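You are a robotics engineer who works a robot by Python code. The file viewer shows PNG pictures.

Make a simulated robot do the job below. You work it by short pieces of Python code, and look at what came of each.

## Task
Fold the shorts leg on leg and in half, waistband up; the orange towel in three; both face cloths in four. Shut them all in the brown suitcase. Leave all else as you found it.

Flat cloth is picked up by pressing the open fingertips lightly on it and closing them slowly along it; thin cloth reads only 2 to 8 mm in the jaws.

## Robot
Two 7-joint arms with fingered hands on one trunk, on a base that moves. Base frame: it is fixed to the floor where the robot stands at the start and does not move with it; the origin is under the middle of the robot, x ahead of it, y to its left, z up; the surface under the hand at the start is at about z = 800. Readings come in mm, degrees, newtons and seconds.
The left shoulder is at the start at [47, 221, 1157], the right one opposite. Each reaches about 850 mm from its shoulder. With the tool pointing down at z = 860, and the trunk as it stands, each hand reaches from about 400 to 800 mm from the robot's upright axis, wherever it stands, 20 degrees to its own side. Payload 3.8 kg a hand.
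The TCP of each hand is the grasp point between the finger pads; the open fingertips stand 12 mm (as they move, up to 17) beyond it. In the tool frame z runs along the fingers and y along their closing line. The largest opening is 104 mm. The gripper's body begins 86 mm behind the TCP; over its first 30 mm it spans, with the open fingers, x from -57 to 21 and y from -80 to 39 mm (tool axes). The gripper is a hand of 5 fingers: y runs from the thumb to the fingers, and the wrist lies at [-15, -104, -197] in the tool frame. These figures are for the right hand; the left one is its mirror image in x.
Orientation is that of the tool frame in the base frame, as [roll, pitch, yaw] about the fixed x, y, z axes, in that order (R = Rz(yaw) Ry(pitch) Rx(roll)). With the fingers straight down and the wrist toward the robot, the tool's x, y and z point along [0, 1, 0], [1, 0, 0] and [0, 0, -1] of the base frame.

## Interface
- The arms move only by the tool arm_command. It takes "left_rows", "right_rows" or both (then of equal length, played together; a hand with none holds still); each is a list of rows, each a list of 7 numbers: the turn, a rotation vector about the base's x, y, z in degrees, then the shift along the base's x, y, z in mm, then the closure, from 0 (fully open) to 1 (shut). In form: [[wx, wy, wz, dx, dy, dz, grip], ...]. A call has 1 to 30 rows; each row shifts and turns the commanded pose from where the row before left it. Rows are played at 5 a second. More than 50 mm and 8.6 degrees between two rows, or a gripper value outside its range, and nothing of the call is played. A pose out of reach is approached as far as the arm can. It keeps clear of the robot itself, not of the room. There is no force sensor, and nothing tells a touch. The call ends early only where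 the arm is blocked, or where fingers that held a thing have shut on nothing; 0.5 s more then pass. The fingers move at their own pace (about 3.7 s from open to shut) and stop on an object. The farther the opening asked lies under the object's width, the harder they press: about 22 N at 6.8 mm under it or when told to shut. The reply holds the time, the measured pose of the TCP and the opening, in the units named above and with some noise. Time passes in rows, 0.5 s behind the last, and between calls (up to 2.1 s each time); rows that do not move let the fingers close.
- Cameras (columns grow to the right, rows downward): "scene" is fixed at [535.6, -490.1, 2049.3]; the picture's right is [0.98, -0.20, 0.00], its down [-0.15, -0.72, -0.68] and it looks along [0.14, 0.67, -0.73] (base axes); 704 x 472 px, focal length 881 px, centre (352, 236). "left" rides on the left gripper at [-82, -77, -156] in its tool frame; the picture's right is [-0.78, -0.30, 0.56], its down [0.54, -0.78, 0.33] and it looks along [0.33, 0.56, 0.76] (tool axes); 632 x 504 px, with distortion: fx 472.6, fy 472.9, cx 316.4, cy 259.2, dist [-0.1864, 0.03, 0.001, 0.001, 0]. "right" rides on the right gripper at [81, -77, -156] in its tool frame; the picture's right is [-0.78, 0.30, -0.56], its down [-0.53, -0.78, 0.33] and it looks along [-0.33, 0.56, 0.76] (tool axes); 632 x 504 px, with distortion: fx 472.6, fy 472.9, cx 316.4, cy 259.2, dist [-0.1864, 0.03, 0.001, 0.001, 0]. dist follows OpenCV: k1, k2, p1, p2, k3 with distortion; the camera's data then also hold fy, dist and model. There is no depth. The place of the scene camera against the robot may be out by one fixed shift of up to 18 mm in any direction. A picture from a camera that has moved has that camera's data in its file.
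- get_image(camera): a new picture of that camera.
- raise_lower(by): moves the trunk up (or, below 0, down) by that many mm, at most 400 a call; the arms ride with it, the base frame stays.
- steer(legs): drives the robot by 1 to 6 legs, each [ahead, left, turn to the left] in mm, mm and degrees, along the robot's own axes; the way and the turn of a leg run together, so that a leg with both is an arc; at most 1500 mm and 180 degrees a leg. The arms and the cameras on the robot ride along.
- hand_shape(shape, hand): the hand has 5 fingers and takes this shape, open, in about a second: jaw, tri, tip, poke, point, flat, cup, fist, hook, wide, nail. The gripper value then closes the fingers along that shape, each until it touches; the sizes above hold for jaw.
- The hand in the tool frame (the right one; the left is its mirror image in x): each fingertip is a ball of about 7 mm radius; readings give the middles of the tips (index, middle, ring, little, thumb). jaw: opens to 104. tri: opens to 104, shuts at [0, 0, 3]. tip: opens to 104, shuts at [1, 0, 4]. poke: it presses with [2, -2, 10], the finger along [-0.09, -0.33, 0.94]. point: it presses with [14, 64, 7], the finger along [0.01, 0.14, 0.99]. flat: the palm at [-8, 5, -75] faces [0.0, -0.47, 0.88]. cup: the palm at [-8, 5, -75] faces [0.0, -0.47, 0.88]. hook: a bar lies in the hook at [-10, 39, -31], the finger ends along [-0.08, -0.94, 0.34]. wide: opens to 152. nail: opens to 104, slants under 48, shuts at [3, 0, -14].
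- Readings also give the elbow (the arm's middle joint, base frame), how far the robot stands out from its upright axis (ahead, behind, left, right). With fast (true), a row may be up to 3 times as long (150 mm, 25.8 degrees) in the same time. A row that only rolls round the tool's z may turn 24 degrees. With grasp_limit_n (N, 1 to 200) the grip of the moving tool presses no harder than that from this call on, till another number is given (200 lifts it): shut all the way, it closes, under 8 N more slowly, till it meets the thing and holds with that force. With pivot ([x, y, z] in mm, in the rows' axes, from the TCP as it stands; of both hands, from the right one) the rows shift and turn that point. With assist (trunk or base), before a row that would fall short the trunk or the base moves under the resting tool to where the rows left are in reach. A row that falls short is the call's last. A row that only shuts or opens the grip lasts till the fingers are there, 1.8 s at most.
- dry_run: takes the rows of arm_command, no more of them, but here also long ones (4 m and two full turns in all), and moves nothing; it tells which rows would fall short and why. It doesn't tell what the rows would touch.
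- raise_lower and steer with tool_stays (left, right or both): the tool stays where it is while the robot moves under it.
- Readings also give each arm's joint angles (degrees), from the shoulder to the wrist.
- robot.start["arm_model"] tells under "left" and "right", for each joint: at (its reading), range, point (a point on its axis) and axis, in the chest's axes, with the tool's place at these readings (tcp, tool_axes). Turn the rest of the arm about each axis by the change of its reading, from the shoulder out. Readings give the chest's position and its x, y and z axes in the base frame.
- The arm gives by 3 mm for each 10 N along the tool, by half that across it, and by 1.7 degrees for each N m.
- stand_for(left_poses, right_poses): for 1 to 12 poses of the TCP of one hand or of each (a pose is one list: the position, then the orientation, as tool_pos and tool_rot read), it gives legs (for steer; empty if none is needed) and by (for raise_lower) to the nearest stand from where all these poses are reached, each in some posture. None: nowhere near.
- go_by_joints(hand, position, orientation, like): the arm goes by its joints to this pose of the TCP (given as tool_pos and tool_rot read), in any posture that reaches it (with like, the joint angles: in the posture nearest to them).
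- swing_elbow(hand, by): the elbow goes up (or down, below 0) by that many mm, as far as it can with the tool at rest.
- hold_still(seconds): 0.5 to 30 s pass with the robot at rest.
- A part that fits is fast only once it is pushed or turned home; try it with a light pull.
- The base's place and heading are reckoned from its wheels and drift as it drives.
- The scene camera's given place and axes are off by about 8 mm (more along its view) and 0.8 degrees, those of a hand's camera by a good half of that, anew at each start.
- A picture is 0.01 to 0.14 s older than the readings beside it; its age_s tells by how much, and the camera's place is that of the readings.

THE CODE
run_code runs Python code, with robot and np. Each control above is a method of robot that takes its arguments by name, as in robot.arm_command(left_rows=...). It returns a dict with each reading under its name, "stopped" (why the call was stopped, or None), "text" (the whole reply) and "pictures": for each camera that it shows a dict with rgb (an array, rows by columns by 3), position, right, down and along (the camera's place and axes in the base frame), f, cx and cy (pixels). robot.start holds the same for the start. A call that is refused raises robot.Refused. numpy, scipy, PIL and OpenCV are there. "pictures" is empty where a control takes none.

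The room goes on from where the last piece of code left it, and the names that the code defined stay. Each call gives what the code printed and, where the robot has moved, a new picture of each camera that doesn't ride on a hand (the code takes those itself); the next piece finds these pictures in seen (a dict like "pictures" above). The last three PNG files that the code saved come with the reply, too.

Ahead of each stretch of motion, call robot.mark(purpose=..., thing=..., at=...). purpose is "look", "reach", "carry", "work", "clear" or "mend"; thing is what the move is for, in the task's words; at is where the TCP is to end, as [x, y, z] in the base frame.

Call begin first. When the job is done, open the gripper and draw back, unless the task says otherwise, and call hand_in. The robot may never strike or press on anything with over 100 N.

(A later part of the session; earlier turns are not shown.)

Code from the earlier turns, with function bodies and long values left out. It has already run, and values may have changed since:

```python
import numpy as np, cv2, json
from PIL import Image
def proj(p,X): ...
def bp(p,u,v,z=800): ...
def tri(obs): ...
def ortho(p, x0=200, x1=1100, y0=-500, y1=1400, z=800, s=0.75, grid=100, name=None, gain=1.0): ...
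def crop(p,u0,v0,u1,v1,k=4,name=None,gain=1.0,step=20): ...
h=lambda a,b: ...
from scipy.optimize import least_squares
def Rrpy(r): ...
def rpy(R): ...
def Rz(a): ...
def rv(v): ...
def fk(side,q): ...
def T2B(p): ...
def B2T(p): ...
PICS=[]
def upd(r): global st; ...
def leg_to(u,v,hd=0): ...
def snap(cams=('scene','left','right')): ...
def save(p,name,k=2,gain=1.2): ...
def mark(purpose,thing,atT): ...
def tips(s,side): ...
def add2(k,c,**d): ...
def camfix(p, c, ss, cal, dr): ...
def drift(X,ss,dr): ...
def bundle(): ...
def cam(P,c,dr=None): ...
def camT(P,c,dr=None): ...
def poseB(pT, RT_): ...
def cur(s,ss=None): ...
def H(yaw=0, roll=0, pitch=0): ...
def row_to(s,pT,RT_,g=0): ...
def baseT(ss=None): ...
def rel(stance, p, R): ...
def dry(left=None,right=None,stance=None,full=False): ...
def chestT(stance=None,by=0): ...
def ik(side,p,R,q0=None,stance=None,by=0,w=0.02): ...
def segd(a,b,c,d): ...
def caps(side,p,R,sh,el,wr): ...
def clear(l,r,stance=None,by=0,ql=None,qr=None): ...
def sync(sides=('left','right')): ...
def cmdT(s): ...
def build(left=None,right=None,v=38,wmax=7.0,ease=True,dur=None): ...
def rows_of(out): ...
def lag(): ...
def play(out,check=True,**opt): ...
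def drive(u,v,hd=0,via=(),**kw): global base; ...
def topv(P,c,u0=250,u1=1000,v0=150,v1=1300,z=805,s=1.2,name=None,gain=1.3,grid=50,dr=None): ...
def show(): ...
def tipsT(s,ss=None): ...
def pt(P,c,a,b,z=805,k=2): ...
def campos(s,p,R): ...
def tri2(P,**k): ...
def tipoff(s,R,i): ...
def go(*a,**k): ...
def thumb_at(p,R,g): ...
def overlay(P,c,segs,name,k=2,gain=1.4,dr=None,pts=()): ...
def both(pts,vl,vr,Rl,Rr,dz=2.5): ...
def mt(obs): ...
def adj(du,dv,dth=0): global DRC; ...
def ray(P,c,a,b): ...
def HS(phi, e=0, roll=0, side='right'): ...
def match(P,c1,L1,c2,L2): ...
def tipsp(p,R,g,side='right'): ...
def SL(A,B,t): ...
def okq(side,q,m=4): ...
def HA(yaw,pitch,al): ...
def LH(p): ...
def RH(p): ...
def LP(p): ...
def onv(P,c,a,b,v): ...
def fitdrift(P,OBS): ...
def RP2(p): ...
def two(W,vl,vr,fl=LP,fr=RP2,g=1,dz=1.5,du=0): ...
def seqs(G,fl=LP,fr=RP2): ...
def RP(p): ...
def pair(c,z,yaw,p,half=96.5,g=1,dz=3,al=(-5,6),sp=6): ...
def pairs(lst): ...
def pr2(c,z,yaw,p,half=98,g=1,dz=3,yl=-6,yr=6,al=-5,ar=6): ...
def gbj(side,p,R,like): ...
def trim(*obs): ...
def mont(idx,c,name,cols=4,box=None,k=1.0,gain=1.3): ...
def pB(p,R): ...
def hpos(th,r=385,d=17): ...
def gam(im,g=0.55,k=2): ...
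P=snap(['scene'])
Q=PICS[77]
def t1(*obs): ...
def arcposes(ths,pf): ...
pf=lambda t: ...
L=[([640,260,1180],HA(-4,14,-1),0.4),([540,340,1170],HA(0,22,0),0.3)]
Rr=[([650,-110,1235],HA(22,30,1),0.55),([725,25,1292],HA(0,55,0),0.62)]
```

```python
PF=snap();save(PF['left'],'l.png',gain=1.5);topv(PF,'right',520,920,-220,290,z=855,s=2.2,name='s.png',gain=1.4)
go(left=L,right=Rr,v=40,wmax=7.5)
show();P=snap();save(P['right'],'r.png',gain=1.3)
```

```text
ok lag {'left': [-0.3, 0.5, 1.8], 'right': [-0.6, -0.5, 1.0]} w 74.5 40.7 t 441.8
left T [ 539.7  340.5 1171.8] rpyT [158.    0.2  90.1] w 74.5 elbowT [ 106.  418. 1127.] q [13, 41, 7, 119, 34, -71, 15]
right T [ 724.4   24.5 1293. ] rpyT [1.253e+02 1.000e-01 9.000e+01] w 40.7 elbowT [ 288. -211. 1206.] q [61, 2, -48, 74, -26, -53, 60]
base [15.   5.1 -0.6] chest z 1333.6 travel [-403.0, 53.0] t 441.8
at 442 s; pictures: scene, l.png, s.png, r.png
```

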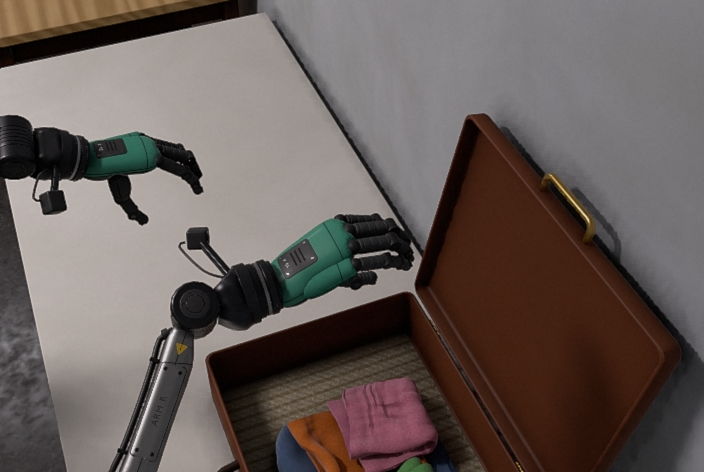

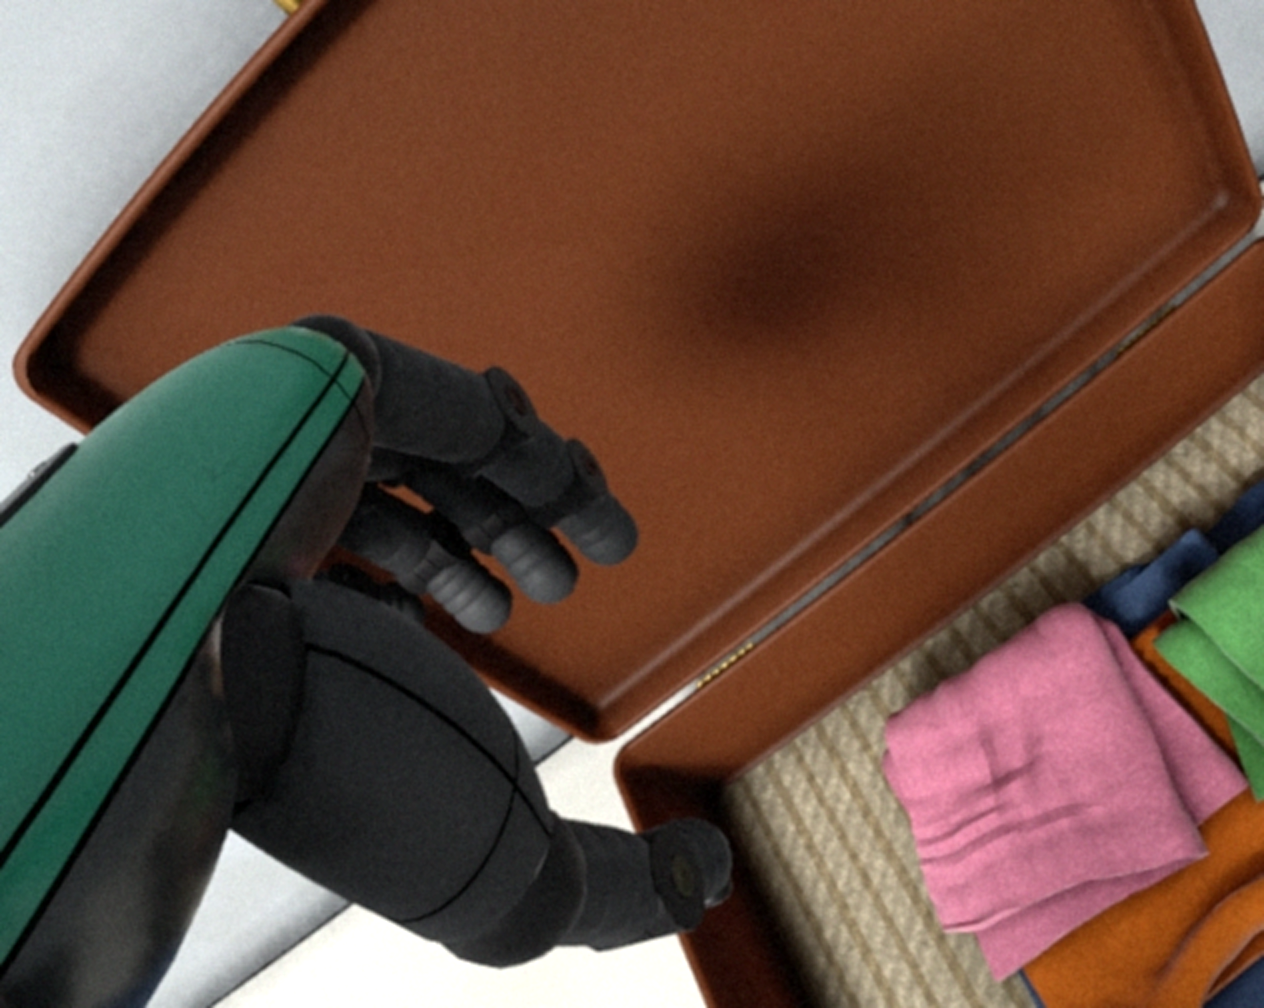

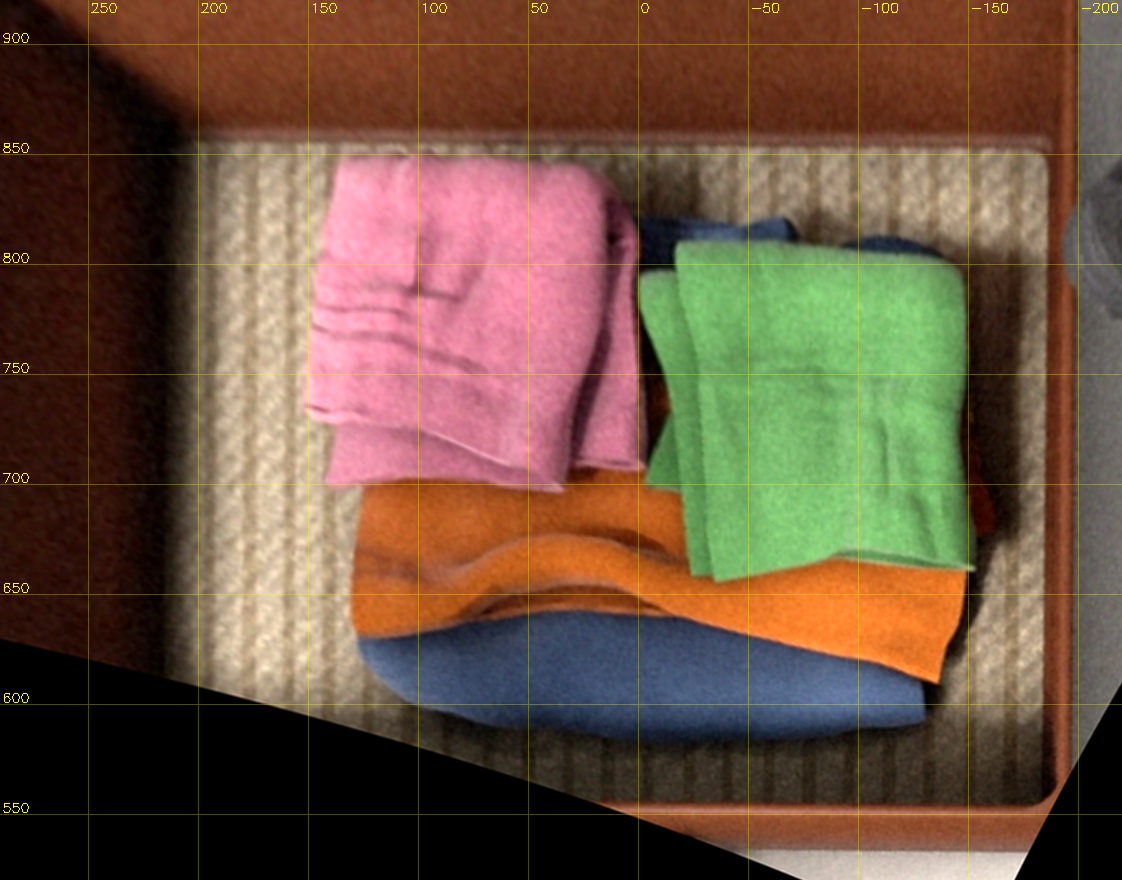

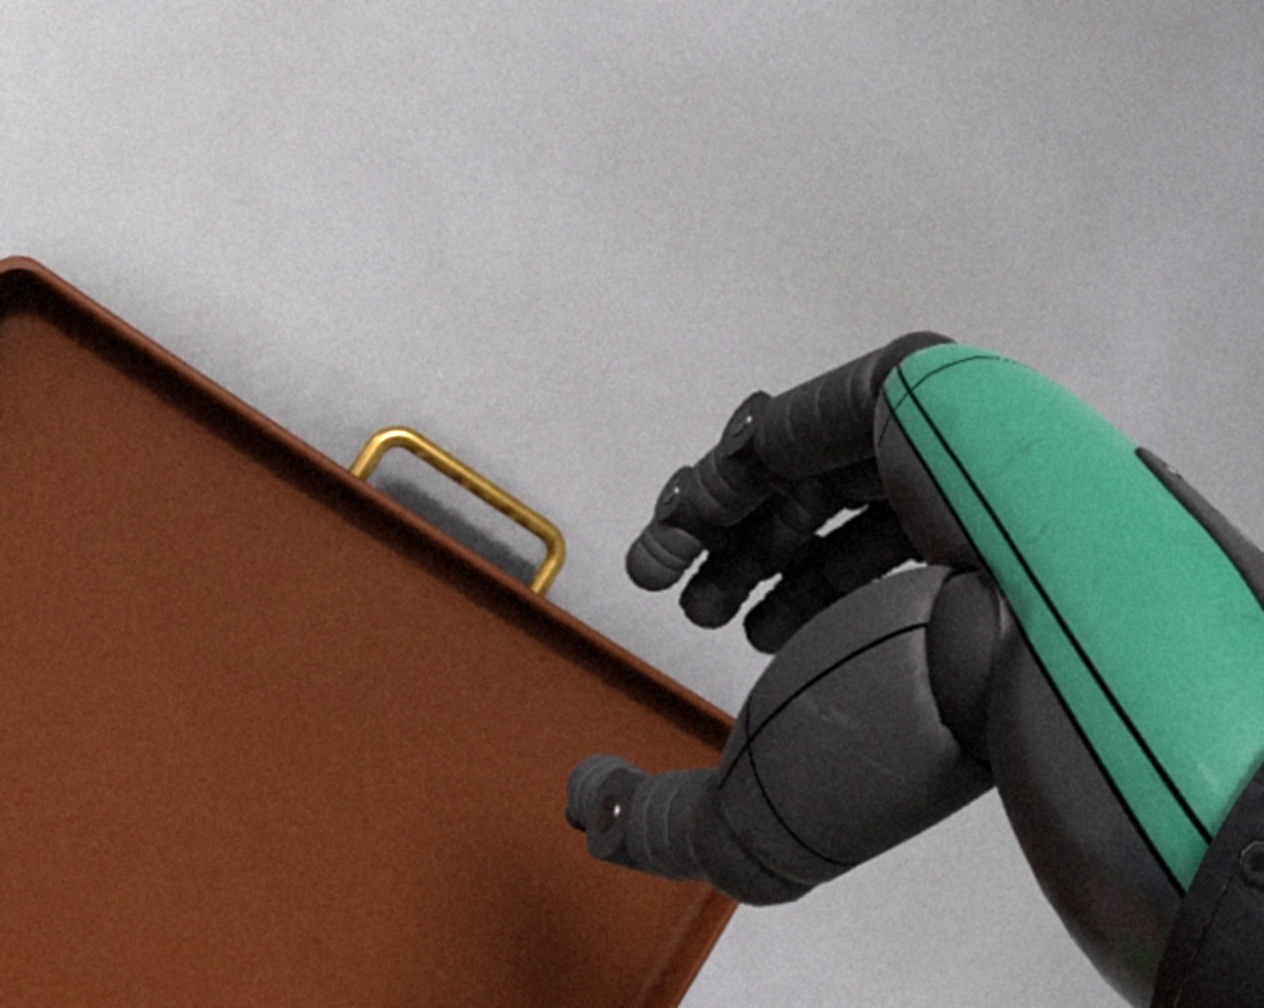

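```python
r=drive(60,65,42,tool_stays='right');print(r['stopped']);print(r['text'][:300]);show()
P=snap();save(P['right'],'r.png',gain=1.3);overlay(P,'scene',[],'s.png',pts=tipsT('left').tolist()+tipsT('right').tolist())
```

```text
legs [[64.8, 41.1, 42.6]] base [55.7 61.2 41.9] t 448.3
None
time: 448.3
left_tool_pos: [88.5, 689.6, 1171.9]
left_tool_rot: [158.0, 0.2, 143.6]
left_grip_width: 74.5
left_shape: jaw
left_fingertips: [[-5.6, 43.0, 3.6], [11.2, 42.3, 3.7], [27.3, 43.6, 0.9], [43.1, 46.2, -13.7], [0.2, -44.8, 3.4]]
left_joint angles: [13.4, 40.8, 7.0, 119.1, 34.2, -71.4, 15.0]

left T [ 218.6  666.2 1171.9] rpyT [158.    0.2 132.5] w 74.5 elbowT [-153.  430. 1127.] q [13, 41, 7, 119, 34, -71, 15]
right T [ 723.9   21.7 1294. ] rpyT [125.    0.3  90. ] w 40.7 elbowT [ 398. -283. 1207.] q [-8, 63, 16, 133, -13, -76, 67]
base [55.7 61.2 41.9] chest z 1333.5 travel [-403.0, 53.0] t 448.3
at 448 s; pictures: scene, r.png, s.png
```

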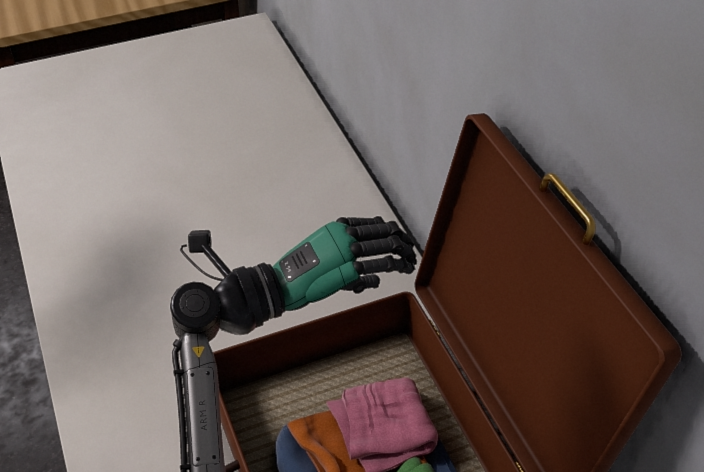

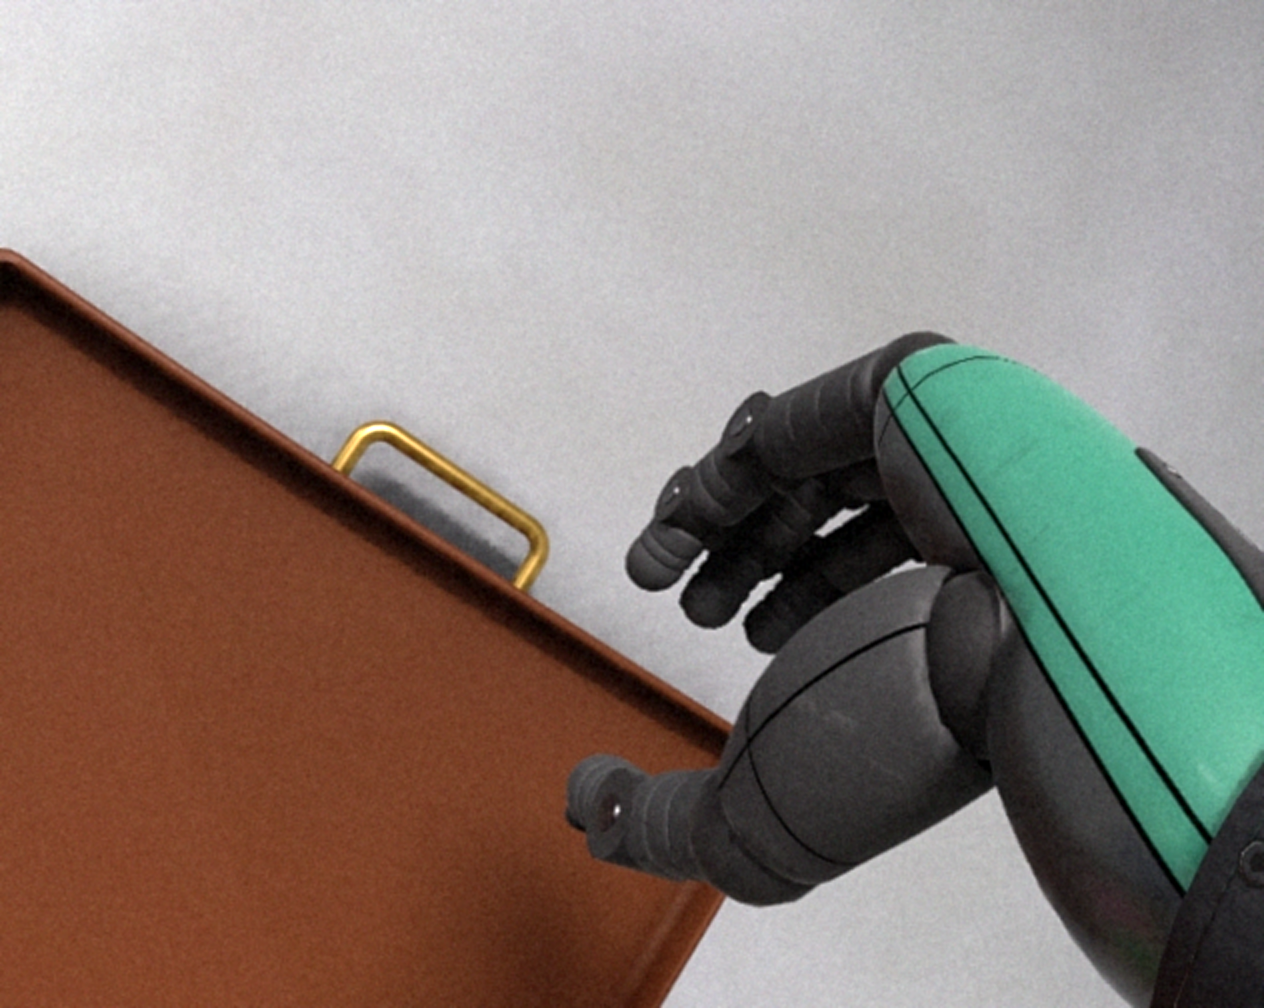

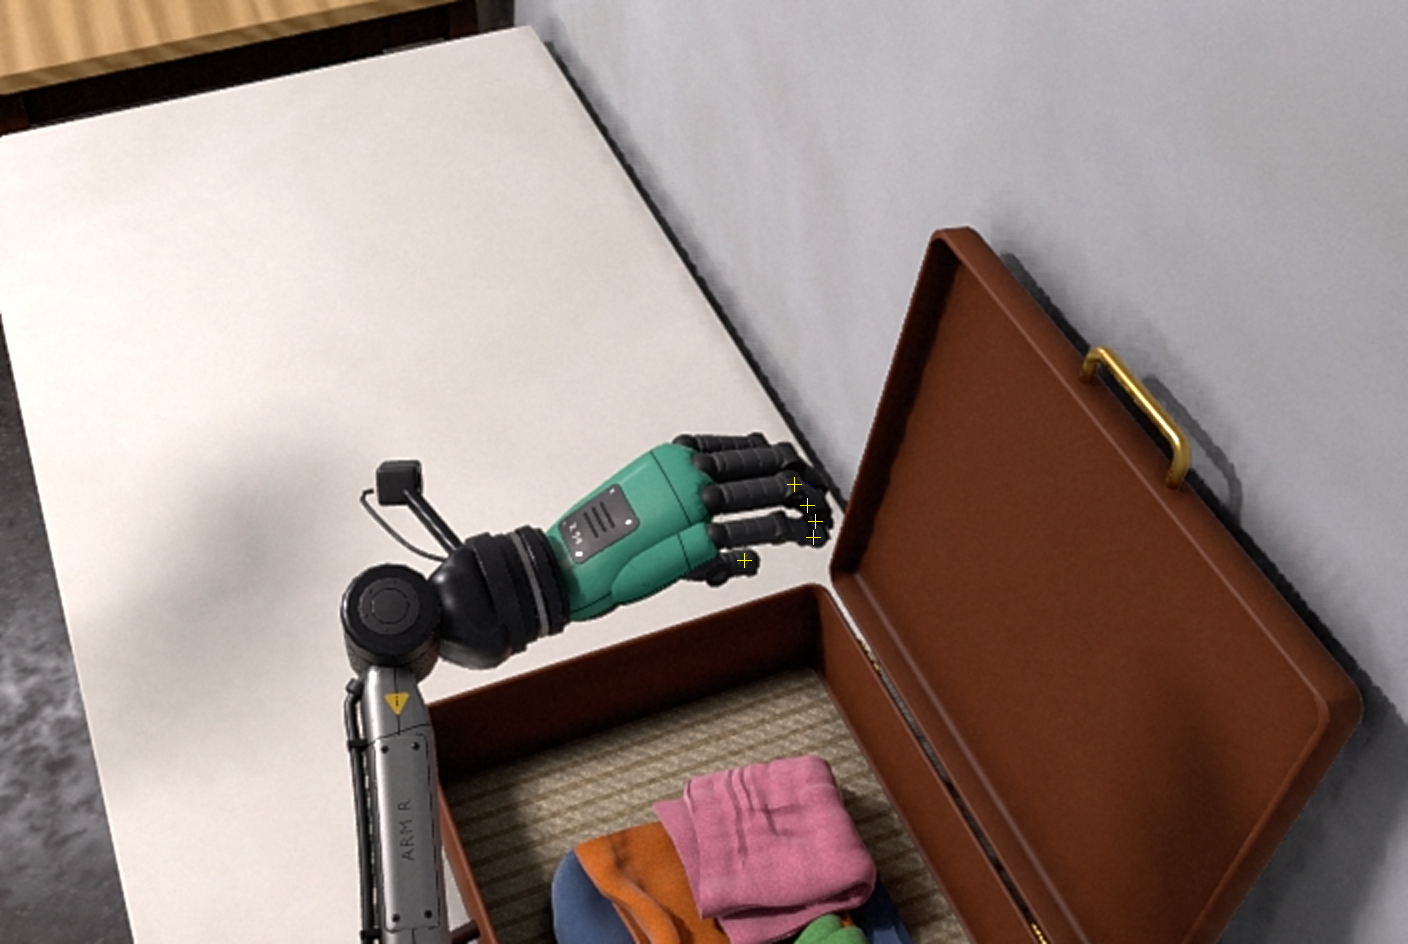

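```python
def hp(th,r=385,d=17,v=50,h=(905,905)): t=np.radians(th);return np.array([h[0]-r*np.cos(t)+d*np.sin(t),v,h[1]+r*np.sin(t)+d*np.cos(t)])
arc=[(hp(t),HA(0,pf(t),0),1) for t in (92,85,75,65,55,45,35,25,15,7,0)]
print(dry(right=[([920,50,1292],HA(0,55,0),0.7),(hp(99.6)+[6,0,-3],HA(0,55,0),0.7)]+arc+[(hp(0)+[0,0,-12],HA(0,58,0),1),([470,50,935],HA(0,55,0),0.6)]))
Pa=P
go(right=[([925,48,1294],HA(0,55,0),0.68)],v=38)
P=snap();save(P['right'],'r.png',gain=1.3);crop(P['scene'],440,110,660,300,k=5,name='s.png',gain=1.4);show()
```

```text
every row is in reach
ok lag {'left': [-0.0, 0.3, -0.3], 'right': [0.7, 0.7, -0.1]} w 74.5 33.8 t 450.1
left T [ 218.6  666.5 1171.6] rpyT [158.    0.2 132.5] w 74.5 elbowT [-153.  430. 1127.] q [13, 41, 7, 119, 34, -71, 15]
right T [ 925.7   48.7 1293.9] rpyT [125.2   0.3  90. ] w 33.8 elbowT [ 471. -173. 1214.] q [41, 54, -17, 82, -15, -49, 62]
base [55.7 61.3 41.9] chest z 1333.4 travel [-403.0, 53.0] t 450.1
at 450 s; pictures: scene, r.png, s.png
```

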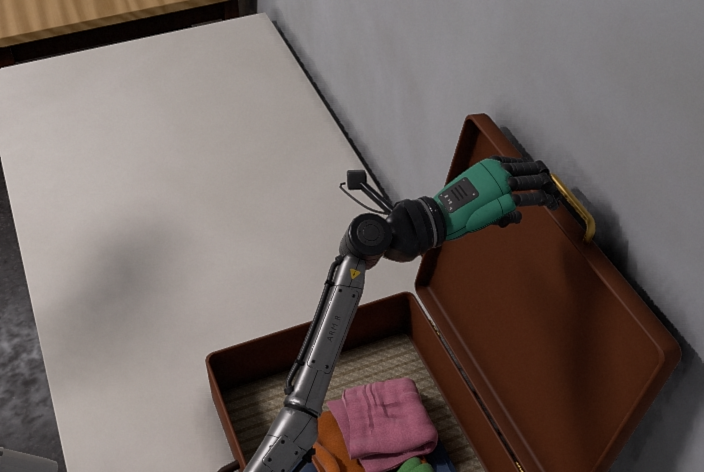

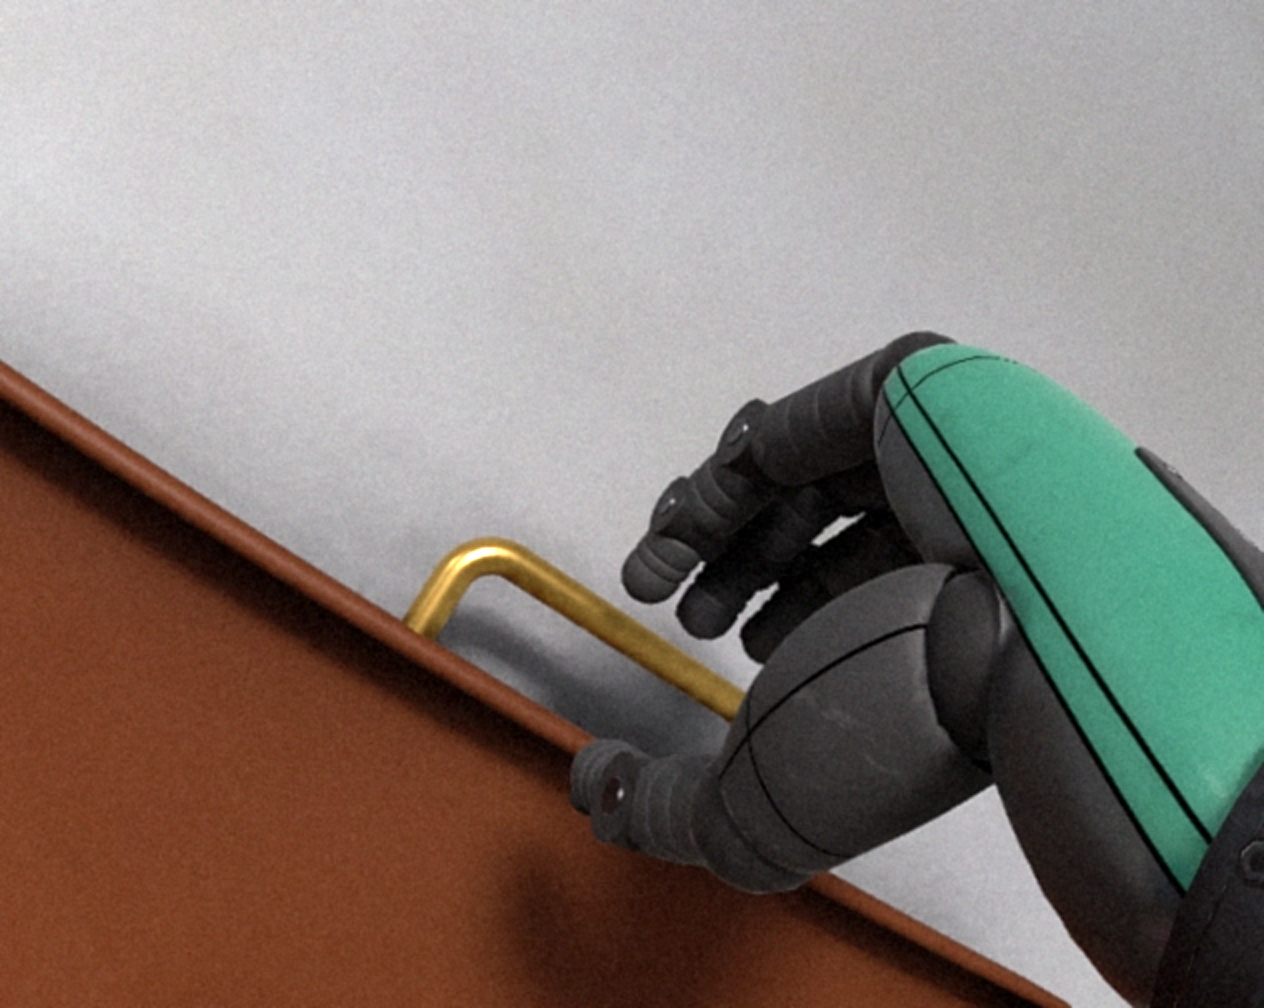

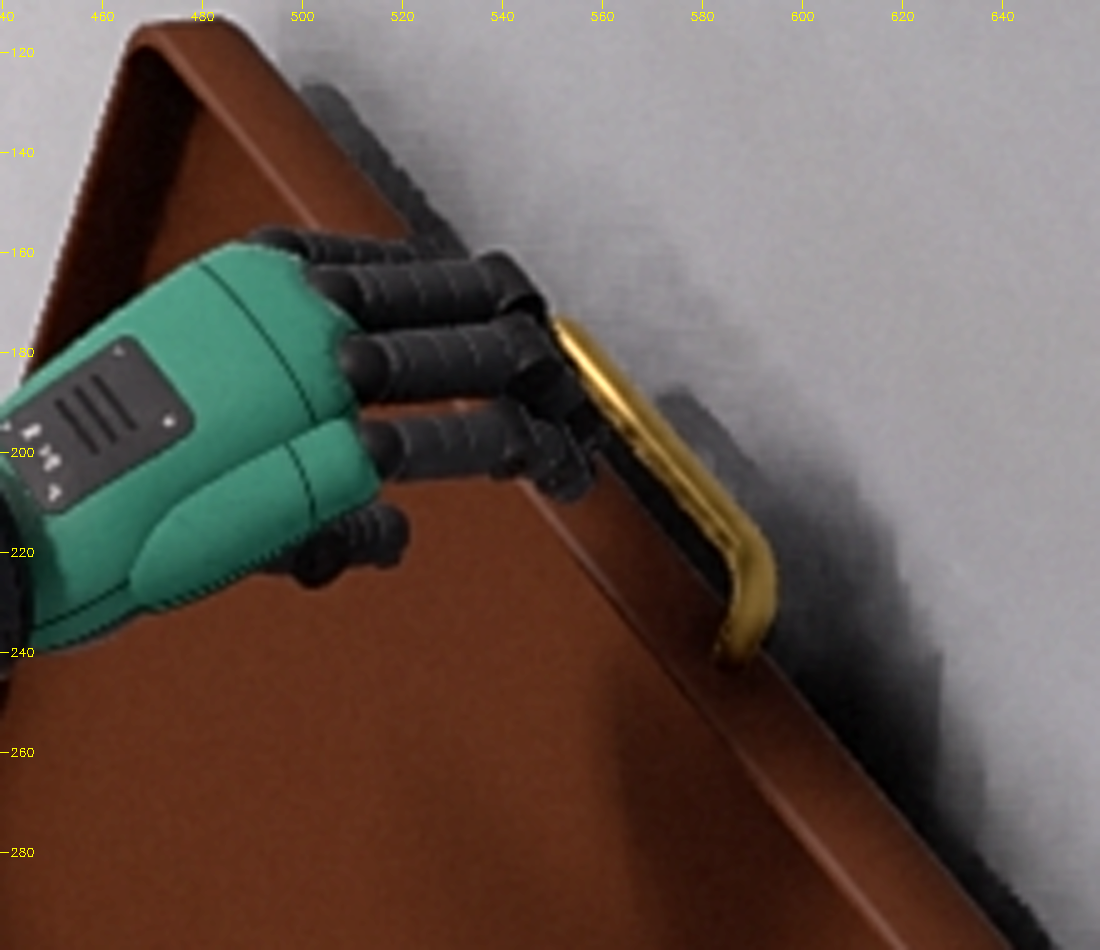

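```python
print('left bend 2 views',trim((Pa,'right',373,434),(P,'right',481,558)))
print('left bend +scene',trim((Pa,'right',373,434),(P,'right',481,558),(Pa,'scene',1098.5,353.5)))
print('right bend',trim((Pa,'right',536,537),(Pa,'scene',1180.5,444.5)))
M=[(Pa,[985.2,84.8,1285.9],(373,434)),(Pa,[987.3,-6.1,1286.3],(536,537)),(P,[985.2,84.8,1285.9],(481,558))]
def fres(d): return np.concatenate([(proj(camT(Q_,'right'),np.array(X_)+d)+0.5)*2-0.5-np.array(px_) for Q_,X_,px_ in M])
o=least_squares(fres,np.zeros(3));print(o.x.round(1),o.fun.round(1))
# bar radius from its width in the picture
q=camT(P,'right');dist=np.linalg.norm(np.array([986,50,1286])+o.x-q['position']);print(dist,'diam',34/2/472*dist)
# fingertips in the scene picture
overlay(P,'scene',[],None)
im=overlay(P,'scene',[],None,k=6,pts=tipsT('right').tolist());Image.fromarray(im[130*6:260*6,470*6:620*6]).save('s.png')
im=overlay(P,'right',[([985,85,1286]+o.x,[987,-6,1286]+o.x),([965,259,1259]+o.x,[965,-190,1259]+o.x)],'r.png',pts=tipsT('right').tolist())
```

```text
left bend 2 views (array([ 981.6,   78.8, 1287.6]), np.float64(1.6))
left bend +scene (array([ 981. ,   79.2, 1288. ]), np.float64(1.7))
right bend (array([ 982.7,  -10.9, 1289.3]), np.float64(1.1))
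[-2.6 -6.3  2.2] [ 2.8 -2.1  0.4  0.2 -1.8  1.1]
254.2811208456153 diam 9.15843019994801
at 450 s; pictures: s.png, r.png
```

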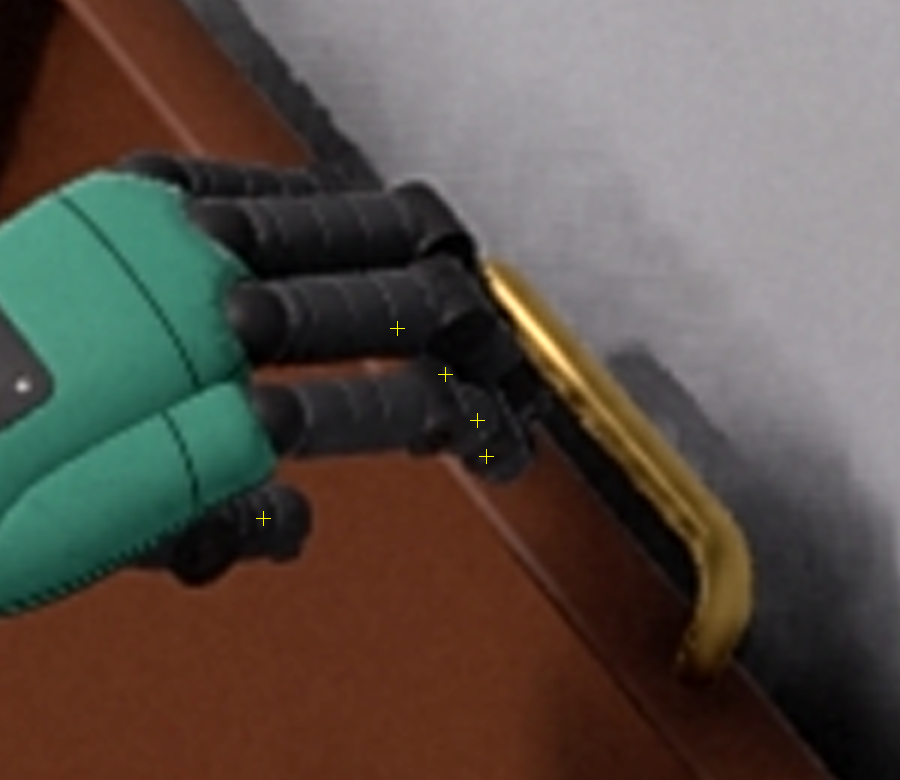

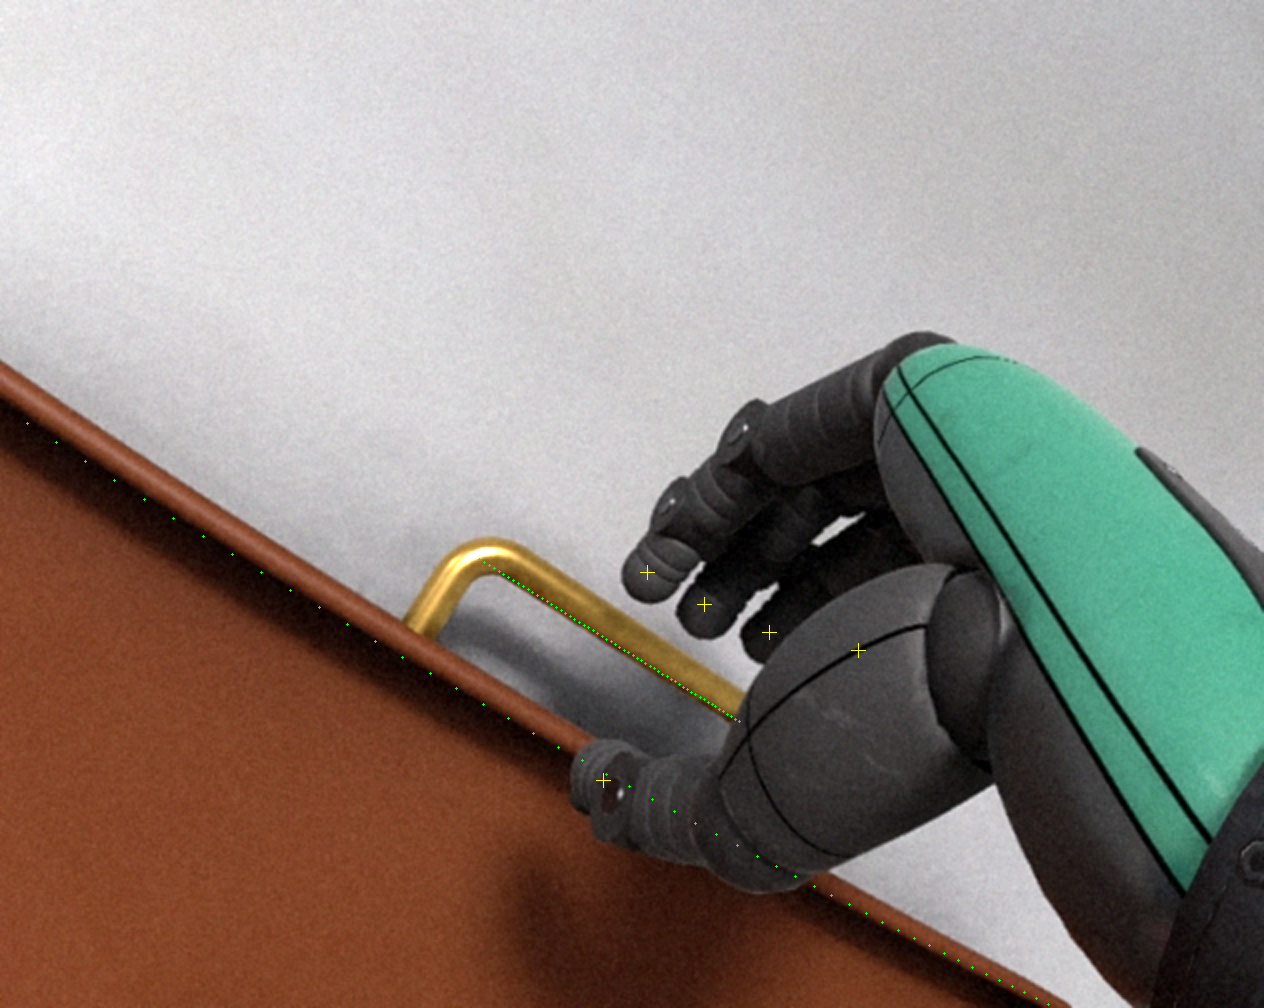

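```python
Image.fromarray(np.hstack([crop(P['scene'],400,280,470,350,k=10,gain=1.6,step=10),crop(PF['left'],325,300,395,370,k=10,gain=1.6,step=10)])).save('a.png')
Image.fromarray(np.hstack([crop(PICS[109]['right'],85,0,155,70,k=10,gain=1.6,step=10),crop(PICS[117]['right'],305,15,375,85,k=10,gain=1.6,step=10)])).save('b.png')
print('hinge',t1((P,'scene',434.5,327.5),(PF,'left',362,332),(PICS[109],'right',118.5,22),(PICS[117],'right',338,50)))
print('hinge',t1((PF,'left',362,332),(PICS[109],'left',343.5,163.5),(PICS[116],'left',346,165.5)))
print('hinge',t1((P,'scene',434.5,327.5),(PICS[109],'right',118.5,22),(PICS[117],'right',338,50)))
print('hinge',t1((P,'scene',434.5,327.5),(PF,'left',362,332),(PICS[116],'left',346,165.5)))
```

```text
hinge (array([895.8, 171. , 909.9]), np.float64(3.9))
hinge (array([893.9, 176.6, 908.2]), np.float64(2.4))
hinge (array([898.5, 170.6, 909.2]), np.float64(0.6))
hinge (array([900.2, 176.8, 902. ]), np.float64(2.3))
at 450 s; pictures: a.png, b.png
```

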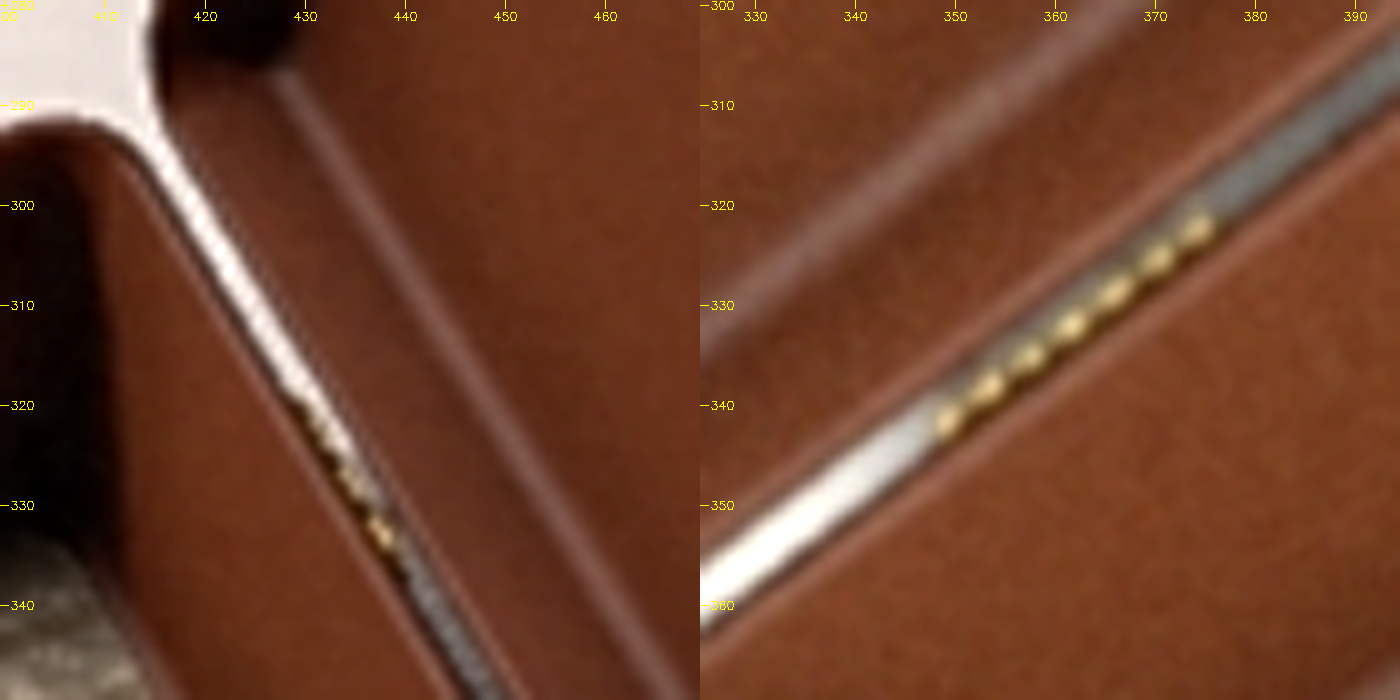

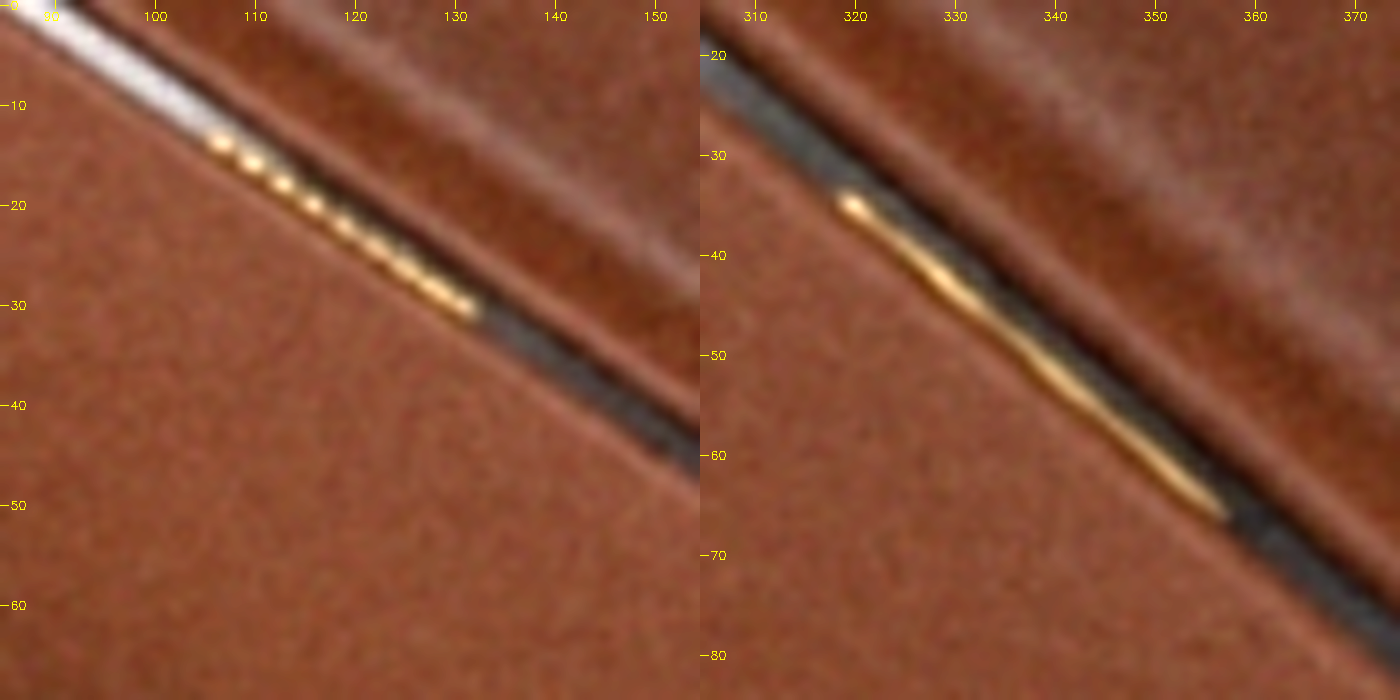

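```python
mark('reach','suitcase lid handle',[985,44,1290])
Rh=HA(0,47,0)
Rr=[([957,45,1315],HA(0,48,0),0.76),([985,44,1290.3],Rh,0.77)]
print(dry(right=Rr))
go(right=Rr,v=[22,10])
P=snap();overlay(P,'right',[([982.5,79,1291.5],[984.5,-12,1291.5])],'r.png',gain=1.3,pts=tipsT('right').tolist());crop(P['scene'],480,120,660,280,k=6,name='s.png',gain=1.5);show();print(tipsT('right').round(1))
```

```text
every row is in reach
ok lag {'left': [0.3, 0.4, -0.4], 'right': [0.3, -0.0, 0.0]} w 74.5 22.4 t 452.0
left T [ 218.9  666.5 1171.5] rpyT [158.    0.2 132.5] w 74.5 elbowT [-153.  430. 1127.] q [13, 41, 7, 119, 34, -71, 15]
right T [ 985.3   44.  1290.3] rpyT [133.2   0.2  90.1] w 22.4 elbowT [ 494. -120. 1247.] q [59, 47, -22, 59, -6, -42, 47]
base [55.7 61.3 41.9] chest z 1333.4 travel [-403.0, 53.0] t 452.0
[[1.0020e+03 5.0700e+01 1.3013e+03]
 [1.0018e+03 3.3200e+01 1.3008e+03]
 [9.9820e+02 1.7000e+01 1.3036e+03]
 [9.9140e+02 1.1000e+00 1.3140e+03]
 [9.7430e+02 4.4500e+01 1.2735e+03]]
at 452 s; pictures: scene, r.png, s.png
```

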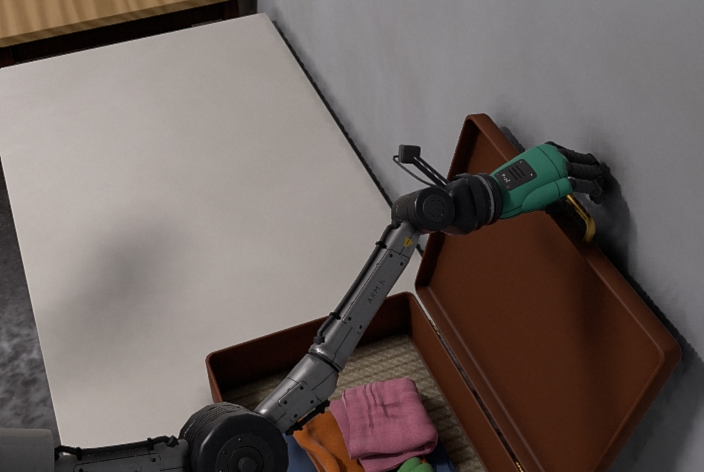

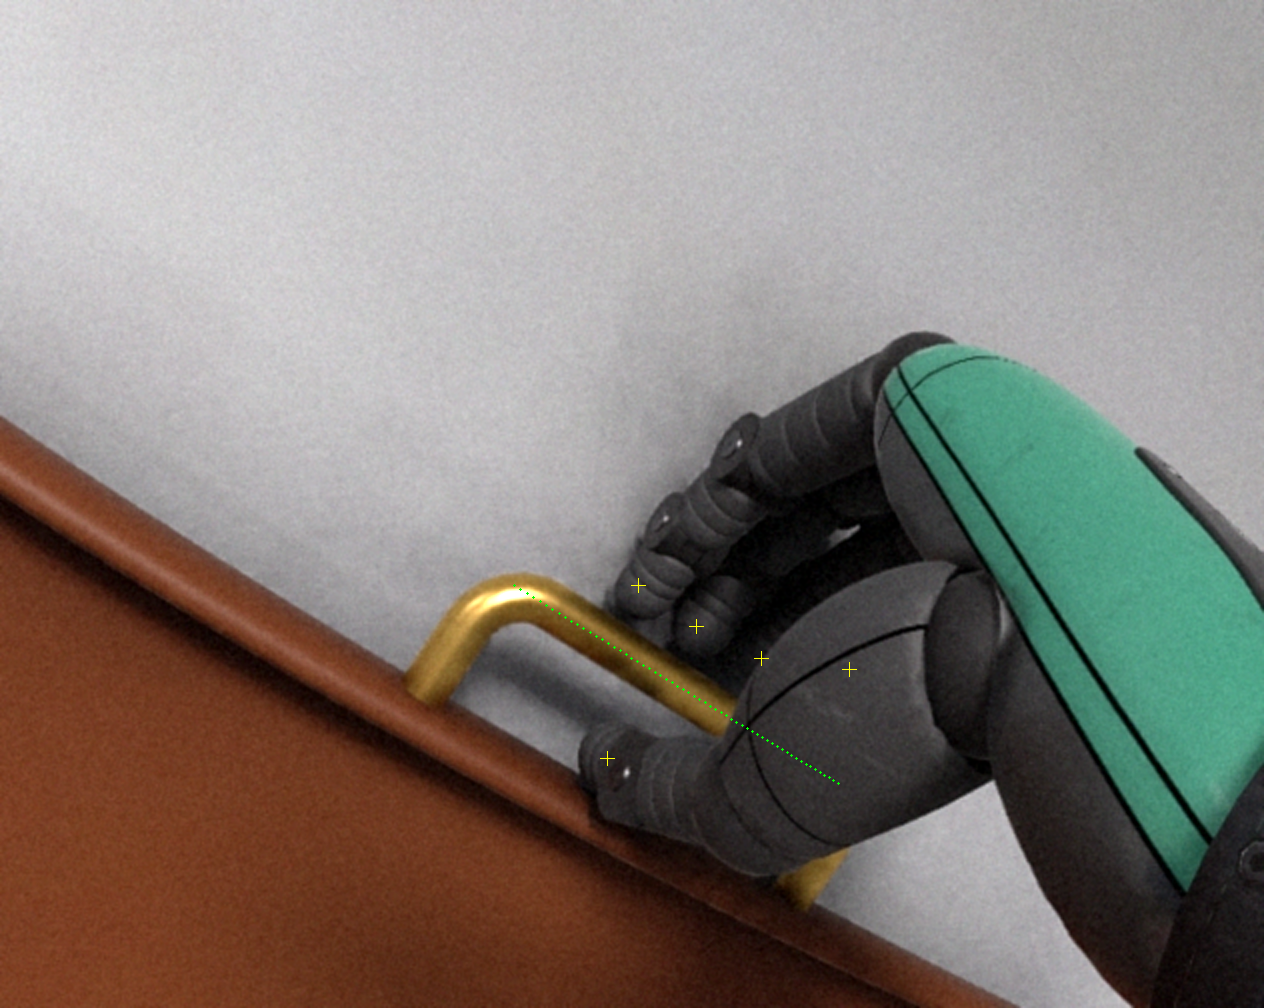

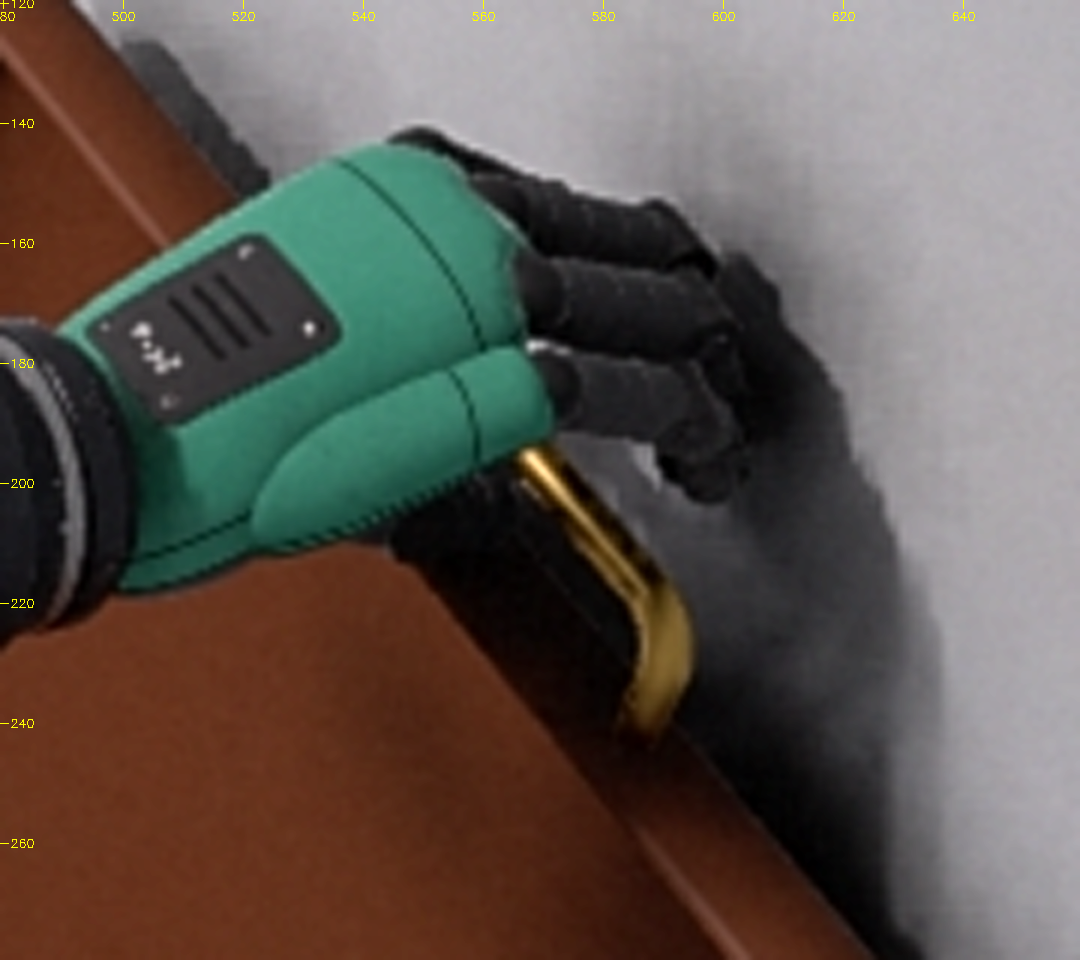

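```python
go(right=[([985,44,1290.3],Rh,1),([985,44,1290.3],Rh,1)],dur=[4,2],ease=False);show();print(tipsT('right').round(1))
P=snap();save(P['right'],'r.png',gain=1.3)
```

```text
ok lag {'left': [0.2, 0.2, -0.2], 'right': [-0.2, -0.0, -5.0]} w 74.5 7.6 t 454.4
left T [ 218.8  666.3 1171.7] rpyT [158.    0.2 132.4] w 74.5 elbowT [-153.  430. 1127.] q [13, 41, 7, 119, 34, -71, 15]
right T [ 984.8   44.  1285.3] rpyT [133.5   0.3  90.1] w 7.6 elbowT [ 494. -120. 1245.] q [58, 47, -22, 59, -6, -42, 48]
base [55.6 61.3 41.9] chest z 1333.4 travel [-403.0, 53.0] t 454.4
[[9.8990e+02 5.0800e+01 1.2882e+03]
 [9.9030e+02 3.2800e+01 1.2896e+03]
 [9.9110e+02 1.7600e+01 1.2905e+03]
 [9.8240e+02 9.0000e-01 1.2999e+03]
 [9.8260e+02 4.3200e+01 1.2804e+03]]
at 454 s; pictures: scene, r.png
```

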